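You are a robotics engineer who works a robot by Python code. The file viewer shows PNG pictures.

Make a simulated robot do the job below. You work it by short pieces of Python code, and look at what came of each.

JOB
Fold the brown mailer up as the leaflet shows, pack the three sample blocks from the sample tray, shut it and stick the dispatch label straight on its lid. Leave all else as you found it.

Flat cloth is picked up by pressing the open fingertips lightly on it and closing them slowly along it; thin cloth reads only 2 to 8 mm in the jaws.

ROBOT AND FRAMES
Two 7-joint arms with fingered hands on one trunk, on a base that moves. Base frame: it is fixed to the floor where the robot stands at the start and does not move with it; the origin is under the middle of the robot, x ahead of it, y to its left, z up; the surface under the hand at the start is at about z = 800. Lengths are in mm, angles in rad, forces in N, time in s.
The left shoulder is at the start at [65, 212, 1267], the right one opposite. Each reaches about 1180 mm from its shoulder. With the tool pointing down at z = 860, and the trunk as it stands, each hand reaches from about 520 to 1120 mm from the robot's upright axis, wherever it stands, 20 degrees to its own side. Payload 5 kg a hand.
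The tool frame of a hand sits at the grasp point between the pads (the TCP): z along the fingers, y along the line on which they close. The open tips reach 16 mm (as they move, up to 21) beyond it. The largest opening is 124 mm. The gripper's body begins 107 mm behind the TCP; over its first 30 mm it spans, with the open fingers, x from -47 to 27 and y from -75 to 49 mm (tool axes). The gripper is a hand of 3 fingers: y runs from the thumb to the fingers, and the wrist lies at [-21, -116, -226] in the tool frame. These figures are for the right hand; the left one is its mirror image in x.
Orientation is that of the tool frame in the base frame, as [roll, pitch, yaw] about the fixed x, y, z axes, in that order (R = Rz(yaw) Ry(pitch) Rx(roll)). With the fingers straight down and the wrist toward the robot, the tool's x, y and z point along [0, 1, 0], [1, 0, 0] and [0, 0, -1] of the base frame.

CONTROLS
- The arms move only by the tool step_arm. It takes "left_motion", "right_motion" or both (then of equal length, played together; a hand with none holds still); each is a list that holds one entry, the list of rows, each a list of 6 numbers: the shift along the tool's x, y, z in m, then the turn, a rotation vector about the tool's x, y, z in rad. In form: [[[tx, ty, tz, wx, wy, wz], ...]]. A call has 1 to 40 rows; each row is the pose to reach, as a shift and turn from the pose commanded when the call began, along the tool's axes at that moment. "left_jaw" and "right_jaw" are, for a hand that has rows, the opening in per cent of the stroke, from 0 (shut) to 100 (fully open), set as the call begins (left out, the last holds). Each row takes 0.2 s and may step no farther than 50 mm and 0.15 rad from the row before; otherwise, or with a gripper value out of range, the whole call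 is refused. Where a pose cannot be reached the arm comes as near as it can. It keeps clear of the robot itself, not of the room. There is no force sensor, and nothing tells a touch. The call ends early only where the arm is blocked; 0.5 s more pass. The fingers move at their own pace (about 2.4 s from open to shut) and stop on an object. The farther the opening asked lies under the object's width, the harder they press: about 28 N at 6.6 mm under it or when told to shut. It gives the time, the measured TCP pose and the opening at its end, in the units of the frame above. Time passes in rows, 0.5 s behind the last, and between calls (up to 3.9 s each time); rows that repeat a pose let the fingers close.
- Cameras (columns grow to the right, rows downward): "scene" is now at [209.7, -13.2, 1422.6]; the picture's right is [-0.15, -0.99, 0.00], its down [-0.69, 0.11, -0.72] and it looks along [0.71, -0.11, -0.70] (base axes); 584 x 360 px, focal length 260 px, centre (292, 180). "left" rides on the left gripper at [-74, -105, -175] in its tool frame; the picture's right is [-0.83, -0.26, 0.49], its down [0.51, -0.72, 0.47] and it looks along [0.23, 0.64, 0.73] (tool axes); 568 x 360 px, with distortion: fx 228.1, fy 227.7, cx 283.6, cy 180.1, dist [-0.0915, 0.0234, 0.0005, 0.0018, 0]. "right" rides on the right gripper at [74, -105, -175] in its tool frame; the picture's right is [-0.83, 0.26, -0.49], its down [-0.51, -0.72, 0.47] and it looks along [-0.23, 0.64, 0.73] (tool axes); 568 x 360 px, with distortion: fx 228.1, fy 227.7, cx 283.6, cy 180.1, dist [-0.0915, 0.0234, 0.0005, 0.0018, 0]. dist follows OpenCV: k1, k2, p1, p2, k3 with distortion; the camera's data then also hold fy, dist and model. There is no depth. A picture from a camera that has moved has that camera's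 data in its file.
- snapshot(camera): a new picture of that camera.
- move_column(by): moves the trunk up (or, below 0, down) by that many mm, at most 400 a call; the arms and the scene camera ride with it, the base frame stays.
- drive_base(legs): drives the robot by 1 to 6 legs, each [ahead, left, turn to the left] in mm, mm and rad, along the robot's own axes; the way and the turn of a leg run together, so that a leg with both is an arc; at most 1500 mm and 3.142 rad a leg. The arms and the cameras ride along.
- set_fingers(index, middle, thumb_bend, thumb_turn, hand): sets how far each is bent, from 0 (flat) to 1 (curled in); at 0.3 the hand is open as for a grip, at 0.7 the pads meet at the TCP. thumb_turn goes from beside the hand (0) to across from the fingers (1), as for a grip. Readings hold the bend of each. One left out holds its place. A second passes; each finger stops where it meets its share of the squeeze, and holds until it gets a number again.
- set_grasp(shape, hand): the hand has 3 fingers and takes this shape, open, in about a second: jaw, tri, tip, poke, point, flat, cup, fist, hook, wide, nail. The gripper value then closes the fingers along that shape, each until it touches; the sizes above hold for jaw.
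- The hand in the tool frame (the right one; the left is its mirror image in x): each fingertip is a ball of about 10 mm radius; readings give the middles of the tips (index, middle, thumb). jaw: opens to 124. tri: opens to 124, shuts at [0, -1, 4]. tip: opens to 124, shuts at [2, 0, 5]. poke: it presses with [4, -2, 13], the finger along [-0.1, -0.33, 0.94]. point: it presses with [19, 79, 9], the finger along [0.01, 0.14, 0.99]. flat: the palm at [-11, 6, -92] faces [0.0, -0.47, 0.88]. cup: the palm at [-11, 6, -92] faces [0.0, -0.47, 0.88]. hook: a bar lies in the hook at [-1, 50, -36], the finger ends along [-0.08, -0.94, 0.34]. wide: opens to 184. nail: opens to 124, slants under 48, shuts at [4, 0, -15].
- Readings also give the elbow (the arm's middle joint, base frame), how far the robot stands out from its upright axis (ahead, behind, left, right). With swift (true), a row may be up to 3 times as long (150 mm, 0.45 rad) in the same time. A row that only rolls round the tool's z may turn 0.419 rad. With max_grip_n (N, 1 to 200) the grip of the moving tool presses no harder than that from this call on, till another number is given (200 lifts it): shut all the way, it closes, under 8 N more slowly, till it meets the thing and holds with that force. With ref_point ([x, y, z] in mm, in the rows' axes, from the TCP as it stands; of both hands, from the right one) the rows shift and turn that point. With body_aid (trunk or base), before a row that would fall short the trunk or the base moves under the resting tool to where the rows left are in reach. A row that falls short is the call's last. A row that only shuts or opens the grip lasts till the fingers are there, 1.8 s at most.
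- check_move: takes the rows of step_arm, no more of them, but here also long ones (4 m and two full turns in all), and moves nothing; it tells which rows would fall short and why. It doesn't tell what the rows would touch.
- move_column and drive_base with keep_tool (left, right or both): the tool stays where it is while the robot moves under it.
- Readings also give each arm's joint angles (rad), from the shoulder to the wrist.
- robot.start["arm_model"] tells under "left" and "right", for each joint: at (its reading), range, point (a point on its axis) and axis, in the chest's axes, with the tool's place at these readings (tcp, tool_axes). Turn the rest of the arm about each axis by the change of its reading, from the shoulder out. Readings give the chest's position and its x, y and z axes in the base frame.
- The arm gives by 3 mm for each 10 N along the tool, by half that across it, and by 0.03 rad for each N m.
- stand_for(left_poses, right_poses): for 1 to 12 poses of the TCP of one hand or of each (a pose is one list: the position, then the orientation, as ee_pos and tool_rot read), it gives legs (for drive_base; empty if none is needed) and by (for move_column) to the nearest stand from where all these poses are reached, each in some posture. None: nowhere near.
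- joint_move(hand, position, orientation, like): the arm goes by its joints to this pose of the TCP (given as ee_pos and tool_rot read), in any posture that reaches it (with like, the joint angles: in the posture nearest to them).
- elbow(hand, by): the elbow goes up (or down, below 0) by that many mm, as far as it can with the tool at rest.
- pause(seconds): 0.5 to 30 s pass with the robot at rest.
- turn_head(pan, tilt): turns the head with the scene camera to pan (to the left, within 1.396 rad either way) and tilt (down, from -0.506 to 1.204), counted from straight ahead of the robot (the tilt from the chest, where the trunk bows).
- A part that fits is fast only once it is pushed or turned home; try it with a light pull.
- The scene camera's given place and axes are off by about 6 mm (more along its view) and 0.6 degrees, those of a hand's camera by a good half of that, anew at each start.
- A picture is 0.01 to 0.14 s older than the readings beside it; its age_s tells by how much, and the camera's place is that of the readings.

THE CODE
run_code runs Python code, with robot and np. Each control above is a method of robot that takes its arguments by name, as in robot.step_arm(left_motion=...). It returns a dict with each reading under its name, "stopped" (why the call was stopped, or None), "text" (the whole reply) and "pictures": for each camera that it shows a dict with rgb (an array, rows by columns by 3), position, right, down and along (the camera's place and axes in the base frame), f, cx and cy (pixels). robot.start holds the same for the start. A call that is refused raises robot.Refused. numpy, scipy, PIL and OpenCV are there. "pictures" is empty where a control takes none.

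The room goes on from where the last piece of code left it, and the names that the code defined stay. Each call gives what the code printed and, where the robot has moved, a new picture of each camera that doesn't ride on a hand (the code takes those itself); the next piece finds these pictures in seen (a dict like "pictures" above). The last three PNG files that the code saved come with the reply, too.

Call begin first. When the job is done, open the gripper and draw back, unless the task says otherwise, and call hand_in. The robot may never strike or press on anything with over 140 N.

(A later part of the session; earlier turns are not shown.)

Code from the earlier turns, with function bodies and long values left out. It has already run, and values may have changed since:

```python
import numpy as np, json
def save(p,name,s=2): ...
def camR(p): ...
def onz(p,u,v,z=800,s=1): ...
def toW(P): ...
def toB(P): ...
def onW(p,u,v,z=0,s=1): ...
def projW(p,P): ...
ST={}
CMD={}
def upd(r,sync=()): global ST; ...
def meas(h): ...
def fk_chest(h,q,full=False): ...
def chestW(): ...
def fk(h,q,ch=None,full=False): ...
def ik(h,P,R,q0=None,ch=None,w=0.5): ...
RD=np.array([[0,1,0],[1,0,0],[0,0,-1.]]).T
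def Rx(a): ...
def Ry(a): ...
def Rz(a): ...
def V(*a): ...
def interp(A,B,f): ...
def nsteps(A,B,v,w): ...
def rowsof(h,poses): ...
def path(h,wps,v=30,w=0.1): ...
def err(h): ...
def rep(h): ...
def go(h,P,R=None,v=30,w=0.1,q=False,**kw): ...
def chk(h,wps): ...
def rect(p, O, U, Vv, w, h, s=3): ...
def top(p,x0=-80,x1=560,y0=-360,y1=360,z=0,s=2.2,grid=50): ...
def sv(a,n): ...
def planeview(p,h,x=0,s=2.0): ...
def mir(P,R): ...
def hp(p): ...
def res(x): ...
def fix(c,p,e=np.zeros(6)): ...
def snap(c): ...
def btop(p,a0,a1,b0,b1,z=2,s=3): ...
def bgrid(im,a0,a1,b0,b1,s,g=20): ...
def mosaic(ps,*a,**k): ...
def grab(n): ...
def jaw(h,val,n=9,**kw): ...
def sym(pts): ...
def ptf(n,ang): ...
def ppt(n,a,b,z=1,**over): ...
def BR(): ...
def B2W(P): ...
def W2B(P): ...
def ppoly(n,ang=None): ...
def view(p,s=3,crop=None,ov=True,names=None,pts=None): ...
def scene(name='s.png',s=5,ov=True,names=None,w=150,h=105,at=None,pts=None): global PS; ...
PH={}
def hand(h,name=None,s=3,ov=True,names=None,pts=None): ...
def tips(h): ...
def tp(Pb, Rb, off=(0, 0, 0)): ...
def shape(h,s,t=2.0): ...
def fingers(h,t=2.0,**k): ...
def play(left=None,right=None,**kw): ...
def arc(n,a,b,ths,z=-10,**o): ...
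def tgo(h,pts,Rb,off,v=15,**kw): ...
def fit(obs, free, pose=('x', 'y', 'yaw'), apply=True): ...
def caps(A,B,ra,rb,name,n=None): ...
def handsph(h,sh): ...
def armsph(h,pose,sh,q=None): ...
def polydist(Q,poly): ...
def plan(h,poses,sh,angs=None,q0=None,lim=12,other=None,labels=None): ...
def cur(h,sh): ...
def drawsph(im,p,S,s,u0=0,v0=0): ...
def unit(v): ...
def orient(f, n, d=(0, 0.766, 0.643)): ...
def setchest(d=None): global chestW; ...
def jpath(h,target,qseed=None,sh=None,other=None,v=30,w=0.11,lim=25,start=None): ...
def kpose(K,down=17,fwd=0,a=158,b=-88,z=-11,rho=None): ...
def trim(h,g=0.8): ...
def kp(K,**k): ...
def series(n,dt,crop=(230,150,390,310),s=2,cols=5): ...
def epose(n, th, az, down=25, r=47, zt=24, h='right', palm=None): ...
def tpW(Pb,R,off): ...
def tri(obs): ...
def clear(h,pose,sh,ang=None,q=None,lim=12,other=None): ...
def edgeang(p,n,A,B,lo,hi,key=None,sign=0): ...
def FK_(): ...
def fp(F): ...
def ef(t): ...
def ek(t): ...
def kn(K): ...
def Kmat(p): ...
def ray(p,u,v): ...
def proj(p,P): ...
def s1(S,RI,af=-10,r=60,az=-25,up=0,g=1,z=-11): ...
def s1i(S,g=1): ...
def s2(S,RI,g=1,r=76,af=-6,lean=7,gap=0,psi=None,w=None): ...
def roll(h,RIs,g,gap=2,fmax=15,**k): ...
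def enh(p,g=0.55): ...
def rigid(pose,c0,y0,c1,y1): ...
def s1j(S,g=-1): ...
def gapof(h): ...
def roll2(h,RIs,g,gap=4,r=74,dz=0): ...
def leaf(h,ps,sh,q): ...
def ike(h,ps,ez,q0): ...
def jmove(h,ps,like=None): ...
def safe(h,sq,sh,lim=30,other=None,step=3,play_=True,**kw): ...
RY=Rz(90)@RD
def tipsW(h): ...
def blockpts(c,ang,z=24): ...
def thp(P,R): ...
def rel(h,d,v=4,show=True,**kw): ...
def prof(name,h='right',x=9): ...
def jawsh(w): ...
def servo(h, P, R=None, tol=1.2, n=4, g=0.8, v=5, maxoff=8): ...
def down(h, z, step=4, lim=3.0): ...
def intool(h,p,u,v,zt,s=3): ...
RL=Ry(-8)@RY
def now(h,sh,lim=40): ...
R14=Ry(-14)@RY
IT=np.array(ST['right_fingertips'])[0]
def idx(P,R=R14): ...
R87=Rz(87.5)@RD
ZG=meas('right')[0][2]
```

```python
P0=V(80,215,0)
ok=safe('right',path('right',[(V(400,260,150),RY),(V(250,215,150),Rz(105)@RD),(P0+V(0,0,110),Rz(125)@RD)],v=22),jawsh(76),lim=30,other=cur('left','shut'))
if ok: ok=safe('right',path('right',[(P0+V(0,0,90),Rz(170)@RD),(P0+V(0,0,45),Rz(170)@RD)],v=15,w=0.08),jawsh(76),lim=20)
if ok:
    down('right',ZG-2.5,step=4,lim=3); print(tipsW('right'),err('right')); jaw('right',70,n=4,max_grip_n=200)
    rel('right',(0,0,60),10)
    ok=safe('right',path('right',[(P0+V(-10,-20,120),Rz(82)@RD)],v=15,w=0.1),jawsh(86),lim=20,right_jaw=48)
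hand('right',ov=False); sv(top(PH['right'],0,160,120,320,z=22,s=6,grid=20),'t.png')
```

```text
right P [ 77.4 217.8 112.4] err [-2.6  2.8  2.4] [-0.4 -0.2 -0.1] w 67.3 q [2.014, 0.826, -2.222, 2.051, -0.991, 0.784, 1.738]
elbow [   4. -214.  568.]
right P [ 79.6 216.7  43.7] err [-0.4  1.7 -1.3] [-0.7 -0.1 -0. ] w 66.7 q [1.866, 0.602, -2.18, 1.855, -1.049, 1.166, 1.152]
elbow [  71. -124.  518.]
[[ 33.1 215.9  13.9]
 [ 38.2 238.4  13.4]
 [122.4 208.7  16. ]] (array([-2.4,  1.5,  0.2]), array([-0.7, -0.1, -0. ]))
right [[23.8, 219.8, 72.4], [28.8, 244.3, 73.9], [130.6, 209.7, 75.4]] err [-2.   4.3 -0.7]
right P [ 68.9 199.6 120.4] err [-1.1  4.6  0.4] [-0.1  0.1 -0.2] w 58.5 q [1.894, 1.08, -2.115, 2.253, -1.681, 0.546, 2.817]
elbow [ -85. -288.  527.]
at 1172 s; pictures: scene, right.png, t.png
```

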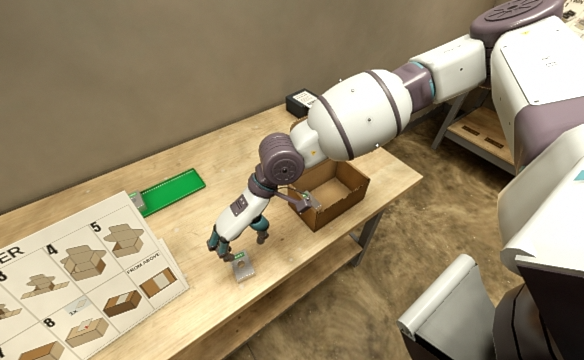

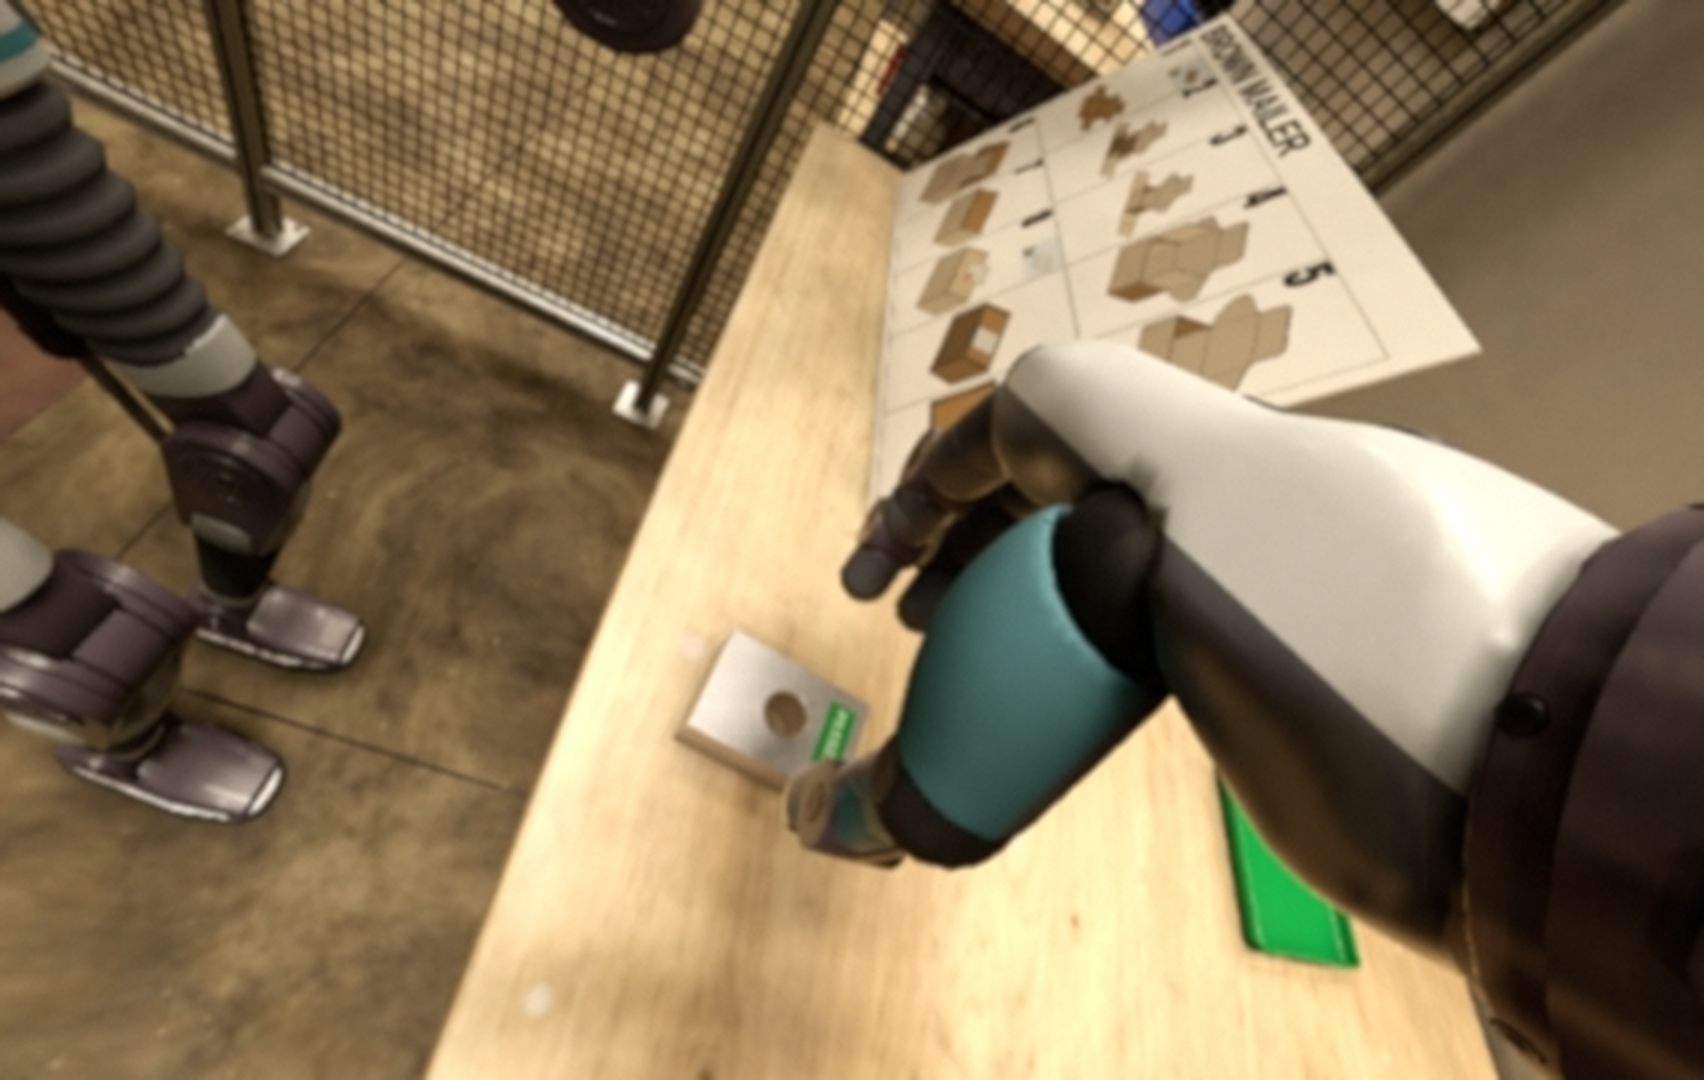

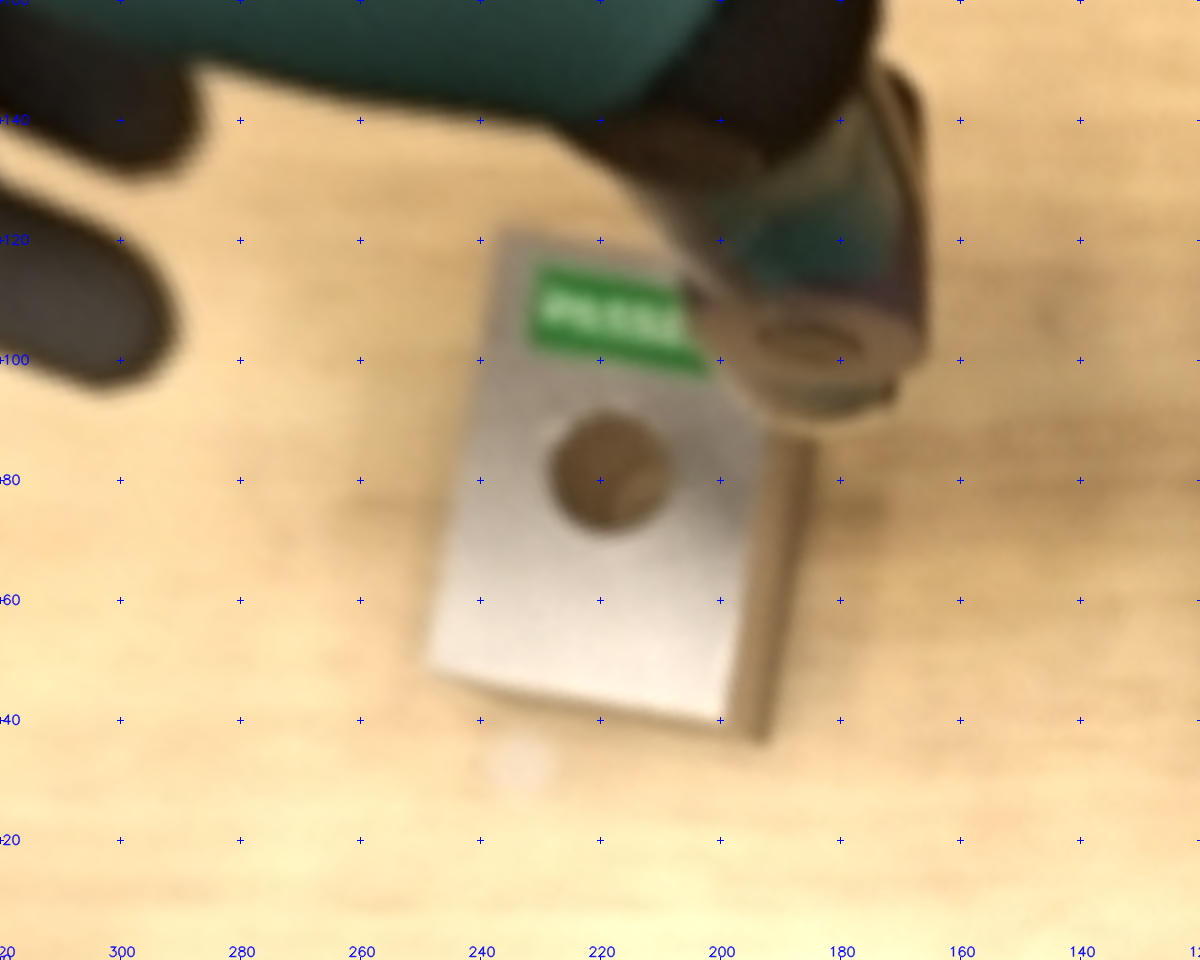

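```python
Rq=Rz(-10.5)@RL; Pq=V(81,217.5,0)+Rz(-10.5)@V(-11,0,0)
upd(robot.elbow(hand='right',by=-70)); rep('right')
ok=safe('right',path('right',[(Pq+V(0,0,90),Rq),(Pq+V(0,0,50),Rq)],v=12,w=0.06),jawsh(60),lim=20)
if ok:
    servo('right',Pq+V(0,0,42),Rq); print(tipsW('right'))
    down('right',20,step=4,lim=3.5); print(tipsW('right'),err('right'))
    print(jaw('right',0,n=6,max_grip_n=22),ST['right_fingertips'],err('right')); ZG=meas('right')[0][2]
    rel('right',(0,0,10),3); rel('right',(0,0,60),10); print(ST['right_grip_width']); hand('right',ov=False)
    plan('right',[tp(V(11,b,z),RL) for b,z in ((-27,120),(-27,70),(-27,22))],jawsh(58),lim=15)
```

```text
right P [ 69.7 197.7 119.5] err [-0.3  2.7 -0.5] [-0.3 -0.  -0.1] w 58.5 q [1.522, 1.141, -1.67, 2.258, -1.721, 0.738, 2.773]
right P [ 69.7 222.4  49.8] err [-0.5  2.9 -0.2] [-0.3 -0.1  0. ] w 58.5 q [1.197, 1.073, -1.492, 2.258, -2.173, 0.737, 2.962]
elbow [-134. -285.  379.]
right servo e [-0.6  1.1 -0.5] off [ 1.5 -3.3 -0.3]
[[ 69.5 260.   35.4]
 [ 92.8 255.8  37.9]
 [ 62.8 181.   38.3]]
[[ 71.1 259.8  13.9]
 [ 94.4 255.6  16.4]
 [ 64.4 180.8  16.8]] (array([-0.6,  4.1, -1.7]), array([-0.3, -0.1,  0. ]))
44.5 [[9.3, 30.9, 5.0], [-16.0, 32.0, 5.5], [0.2, -33.6, 2.8]] (array([-0.6,  4.1, -1.9]), array([-0.3, -0.2,  0. ]))
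right [[67.7, 251.2, 23.7], [92.6, 247.7, 26.8], [64.5, 186.2, 27.5]] err [-1.3  3.1 -1.6]
right [[67.0, 250.4, 85.4], [91.9, 246.9, 88.5], [63.8, 185.4, 89.2]] err [-1.9  2.3  0.1]
44.1
0 e0 [ 1.2  1.5 -1.3  1.8 -1.   1.   1.5] el [-284. -359.  506.] 
1 e0 [ 1.2  1.5 -1.3  1.8 -1.   0.9  1.5] el [-270. -356.  489.] Ir/th2:7 Rr/th2:7 eKr/th3:11 Sr/th2:14
2 e0 [ 1.1  1.4 -1.4  1.7 -1.   0.9  1.4] el [-256. -351.  469.] base/idx3:4 Ir/th1:5 base/th3:6 table/idx3:6 base/mid3:7 table/th3:8 table/mid3:9 eFr/th1:10 Rr/th1:11 eKr/th1:11 Sr/th1:13
at 1184 s; pictures: scene, right.png
```

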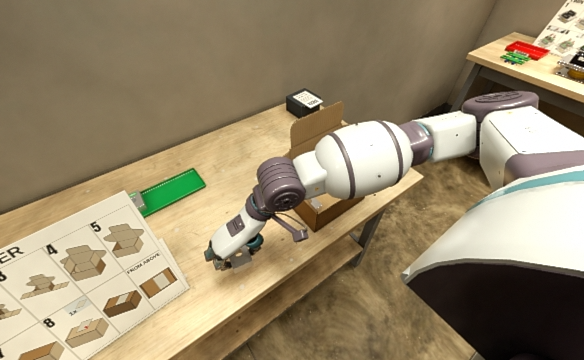

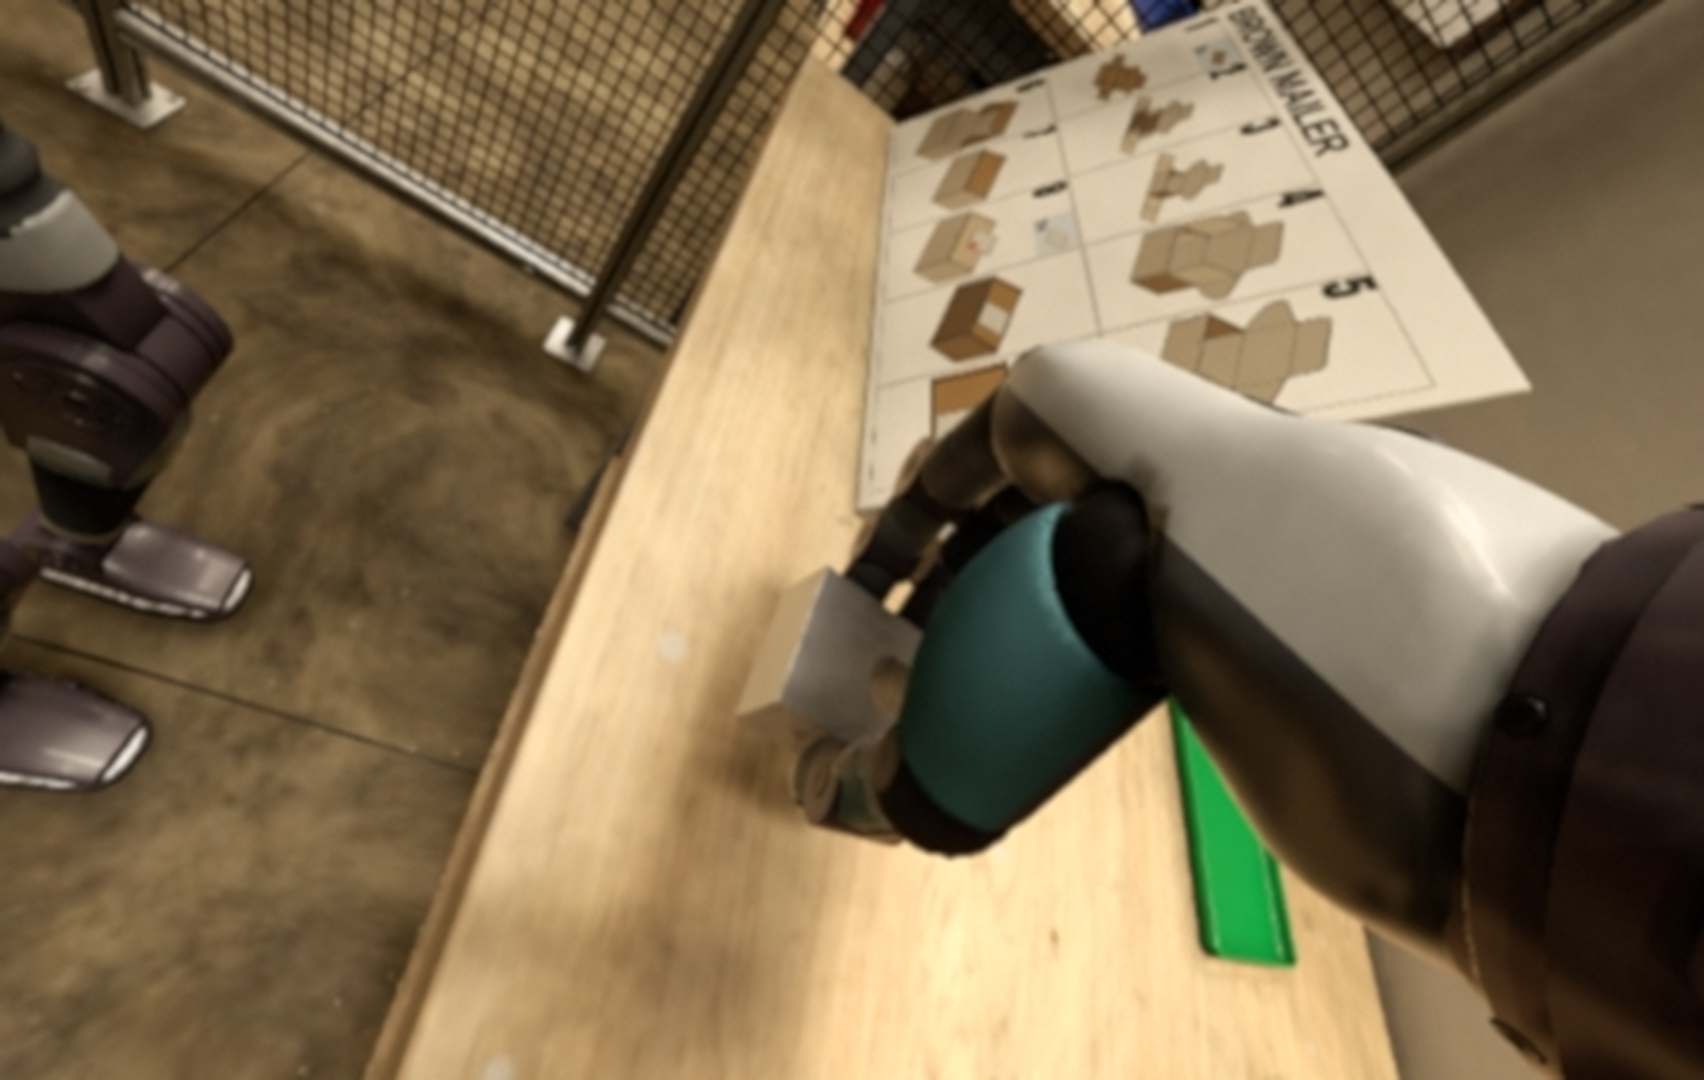

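```python
ok=safe('right',path('right',[(V(75,150,200),RL),tp(V(0,0,190),RL),tp(V(9,-25,135),RL)],v=20),jawsh(48),lim=8,other=cur('left','shut'))
if ok:
    go('right',*tp(V(10,-26,60),RL),v=12); servo('right',B2W([10,-27,40]),RL); hand('right','r1.png')
    down('right',ZG+1.5,step=3,lim=2.5); print(tips('right'),err('right'))
    jaw('right',44,n=4,max_grip_n=200); print(tips('right'))
    rel('right',(-3,1,30),6); rel('right',(-22,15,85),15)
    hand('right'); sv(btop(PH['right'],-80,80,-120,120,z=24,s=5),'t.png')
```

```text
right P [ 122.1 -140.3  135. ] err [-3.9  4.7  0. ] [-0.5  0.3 -0.2] w 44.8 q [1.197, 1.539, -1.265, 1.852, -1.018, 0.99, 1.56]
elbow [-291. -361.  511.]
right P [ 124.1 -143.9   60.9] err [-2.9  2.1  0.9] [-0.5  0.3 -0.2] w 44.8 q [1.223, 1.475, -1.422, 1.77, -1.004, 0.894, 1.461]
right servo e [-1.  -0.6 -0.6] off [ 1.4 -2.7 -3. ]
contact at [ 126.3 -146.1   22.3] lag 3.4
[[  1.7   4.9  15.4]
 [ 25.4   7.   19.2]
 [  9.4 -59.7  19.8]] (array([-2.1,  3.6,  5.8]), array([-0.4, -0. , -0.2]))
[[  2.1   7.8  15.1]
 [ 25.6   9.1  18.9]
 [ 10.  -67.8  18.6]]
right [[115.6, -109.3, 43.9], [138.5, -108.8, 47.5], [122.5, -184.0, 47.7]] err [-3.3  2.1  3.6]
right [[93.6, -92.5, 125.7], [116.5, -92.0, 129.3], [100.4, -167.2, 129.5]] err [-3.4  3.9  0.4]
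at 1205 s; pictures: scene, r1.png, right.png, t.png
```

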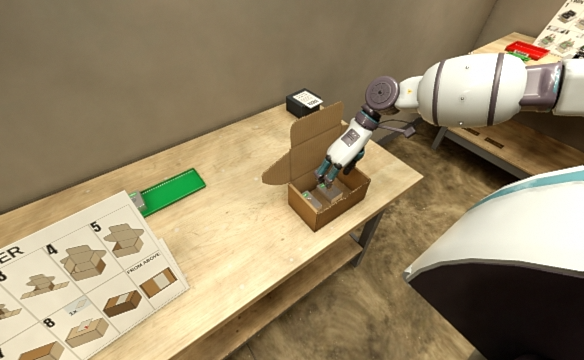

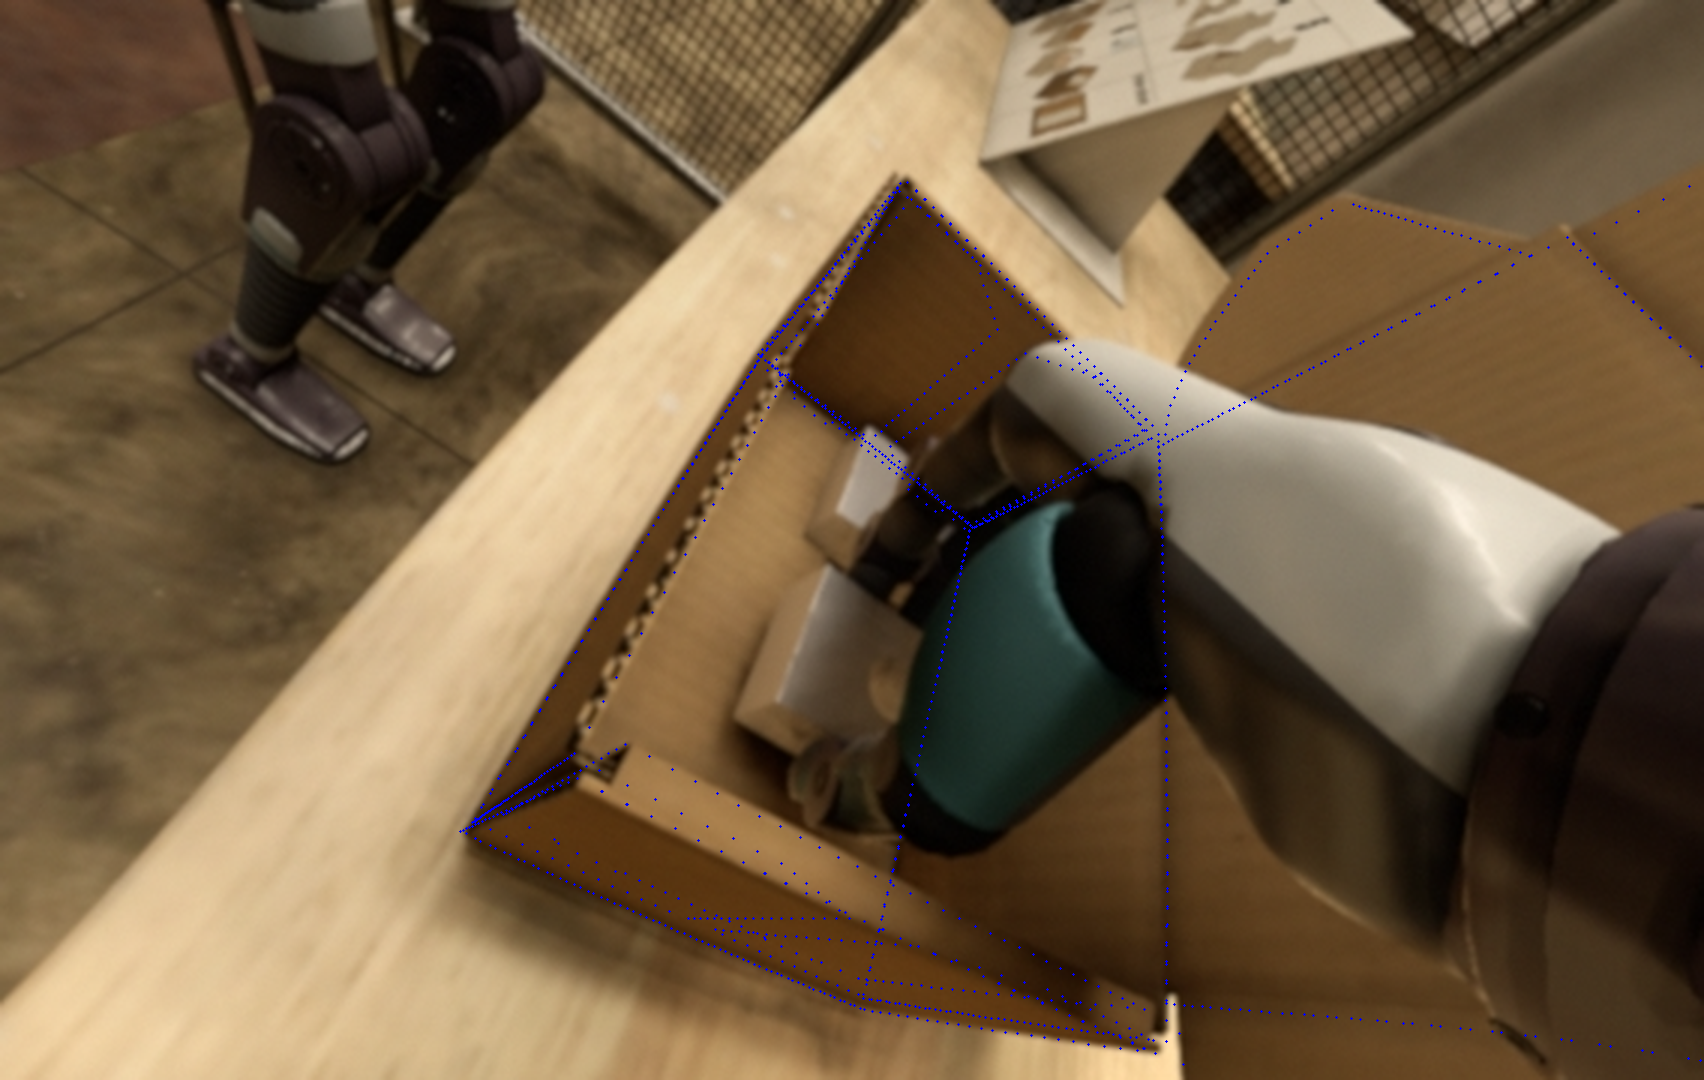

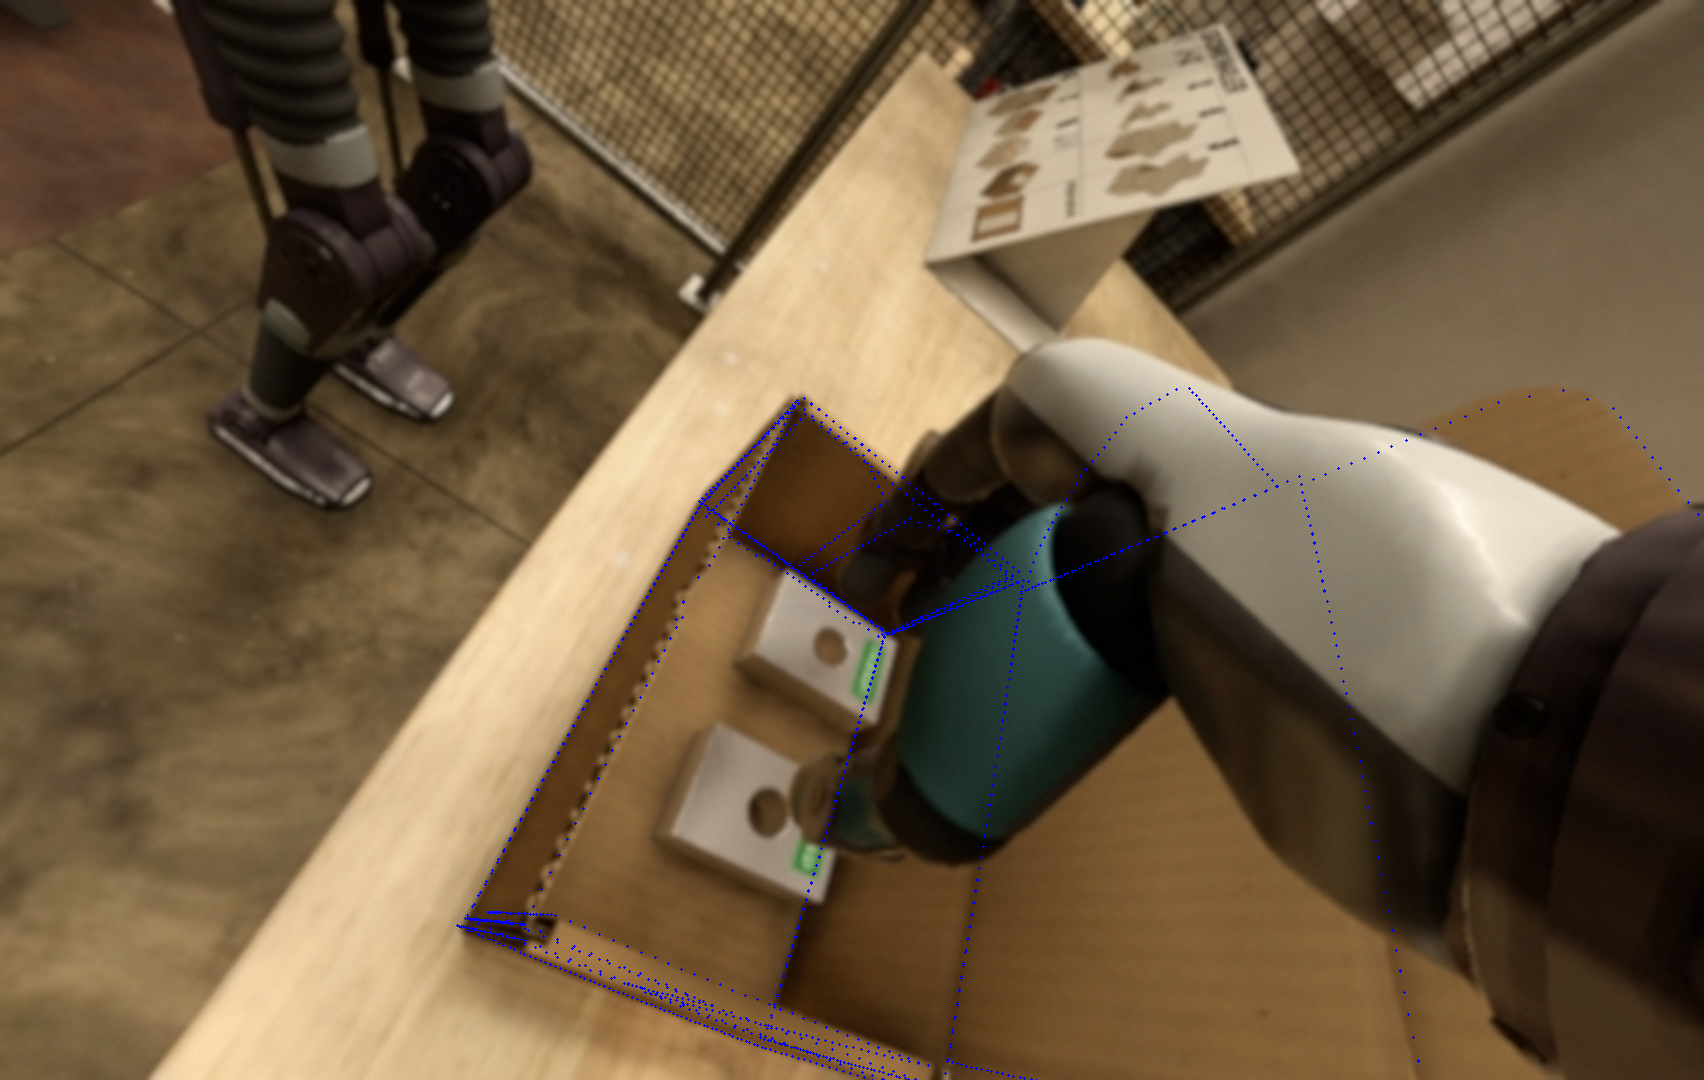

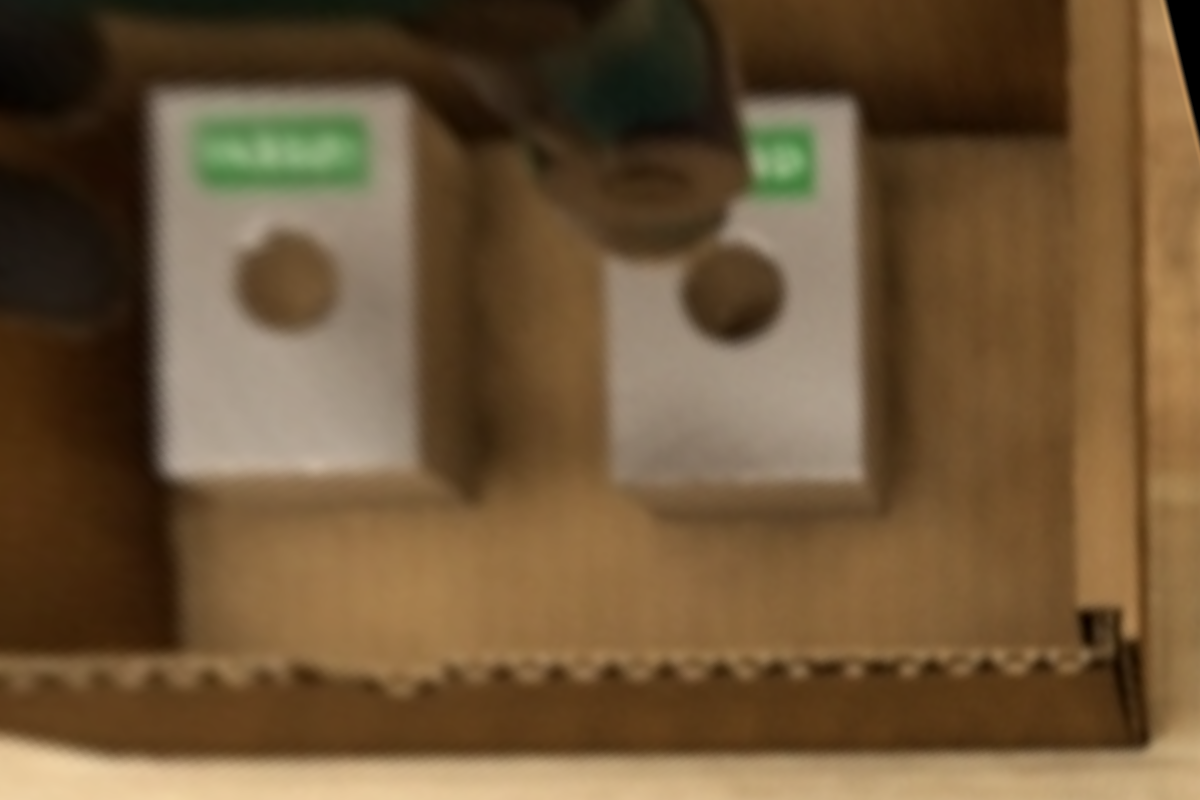

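```python
import inspect
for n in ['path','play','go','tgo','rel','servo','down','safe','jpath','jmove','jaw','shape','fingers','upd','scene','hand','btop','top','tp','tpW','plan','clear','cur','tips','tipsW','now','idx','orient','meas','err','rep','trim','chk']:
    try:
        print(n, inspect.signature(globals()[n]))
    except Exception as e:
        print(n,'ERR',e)
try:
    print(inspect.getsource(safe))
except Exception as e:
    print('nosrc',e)
rep() if inspect.signature(rep).parameters=={} else None
print(CMD)
```

```text
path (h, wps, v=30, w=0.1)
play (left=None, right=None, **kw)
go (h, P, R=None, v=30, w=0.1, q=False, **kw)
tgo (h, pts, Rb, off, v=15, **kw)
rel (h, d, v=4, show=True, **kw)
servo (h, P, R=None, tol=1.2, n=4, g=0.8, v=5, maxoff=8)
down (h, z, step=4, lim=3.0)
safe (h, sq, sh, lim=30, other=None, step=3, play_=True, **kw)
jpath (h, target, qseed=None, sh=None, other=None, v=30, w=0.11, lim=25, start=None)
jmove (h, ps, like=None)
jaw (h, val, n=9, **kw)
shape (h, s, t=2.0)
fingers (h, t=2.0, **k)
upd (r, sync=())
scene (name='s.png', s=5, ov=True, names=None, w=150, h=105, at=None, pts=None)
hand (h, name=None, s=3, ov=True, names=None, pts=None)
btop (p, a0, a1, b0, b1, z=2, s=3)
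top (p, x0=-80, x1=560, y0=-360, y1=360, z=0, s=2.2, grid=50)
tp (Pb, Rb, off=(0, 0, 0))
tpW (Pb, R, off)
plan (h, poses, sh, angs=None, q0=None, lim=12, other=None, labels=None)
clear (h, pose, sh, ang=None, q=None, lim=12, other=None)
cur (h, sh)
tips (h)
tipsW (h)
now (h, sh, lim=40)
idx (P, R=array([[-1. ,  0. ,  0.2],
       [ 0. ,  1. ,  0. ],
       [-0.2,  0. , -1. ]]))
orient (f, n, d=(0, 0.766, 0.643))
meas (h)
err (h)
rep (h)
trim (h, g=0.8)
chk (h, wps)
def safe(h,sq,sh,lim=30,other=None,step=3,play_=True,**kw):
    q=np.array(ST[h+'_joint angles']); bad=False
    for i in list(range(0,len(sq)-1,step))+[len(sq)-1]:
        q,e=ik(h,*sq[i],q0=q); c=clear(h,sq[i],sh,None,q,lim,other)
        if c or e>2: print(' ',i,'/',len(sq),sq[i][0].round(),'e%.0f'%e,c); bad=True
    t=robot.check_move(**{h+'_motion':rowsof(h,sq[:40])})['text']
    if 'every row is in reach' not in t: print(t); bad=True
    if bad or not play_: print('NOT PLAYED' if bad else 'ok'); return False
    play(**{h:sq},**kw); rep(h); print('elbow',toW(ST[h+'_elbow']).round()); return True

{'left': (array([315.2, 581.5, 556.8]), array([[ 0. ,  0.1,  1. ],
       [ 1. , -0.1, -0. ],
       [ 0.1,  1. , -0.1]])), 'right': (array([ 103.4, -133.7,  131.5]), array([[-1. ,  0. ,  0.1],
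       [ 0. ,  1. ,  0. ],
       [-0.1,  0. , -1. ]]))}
at 1205 s; pictures: none, as the robot has not moved
```

```python
scene('s.png',5); hand('right','r.png',3)
sv(btop(PH['right'],-90,90,-130,130,z=24,s=5),'t.png')
rep('right'); print(tips('right').round(), toW(ST['right_elbow']).round())
```

```text
right P [ 100.  -129.7  131.9] err [-3.4  3.9  0.4] [-0.7  0.  -0.2] w 55.7 q [1.234, 1.573, -1.335, 1.915, -1.026, 0.942, 1.571]
[[-23.  28. 126.]
 [ -1.  28. 129.]
 [-17. -47. 129.]] [-306. -360.  523.]
at 1205 s; pictures: s.png, r.png, t.png
```

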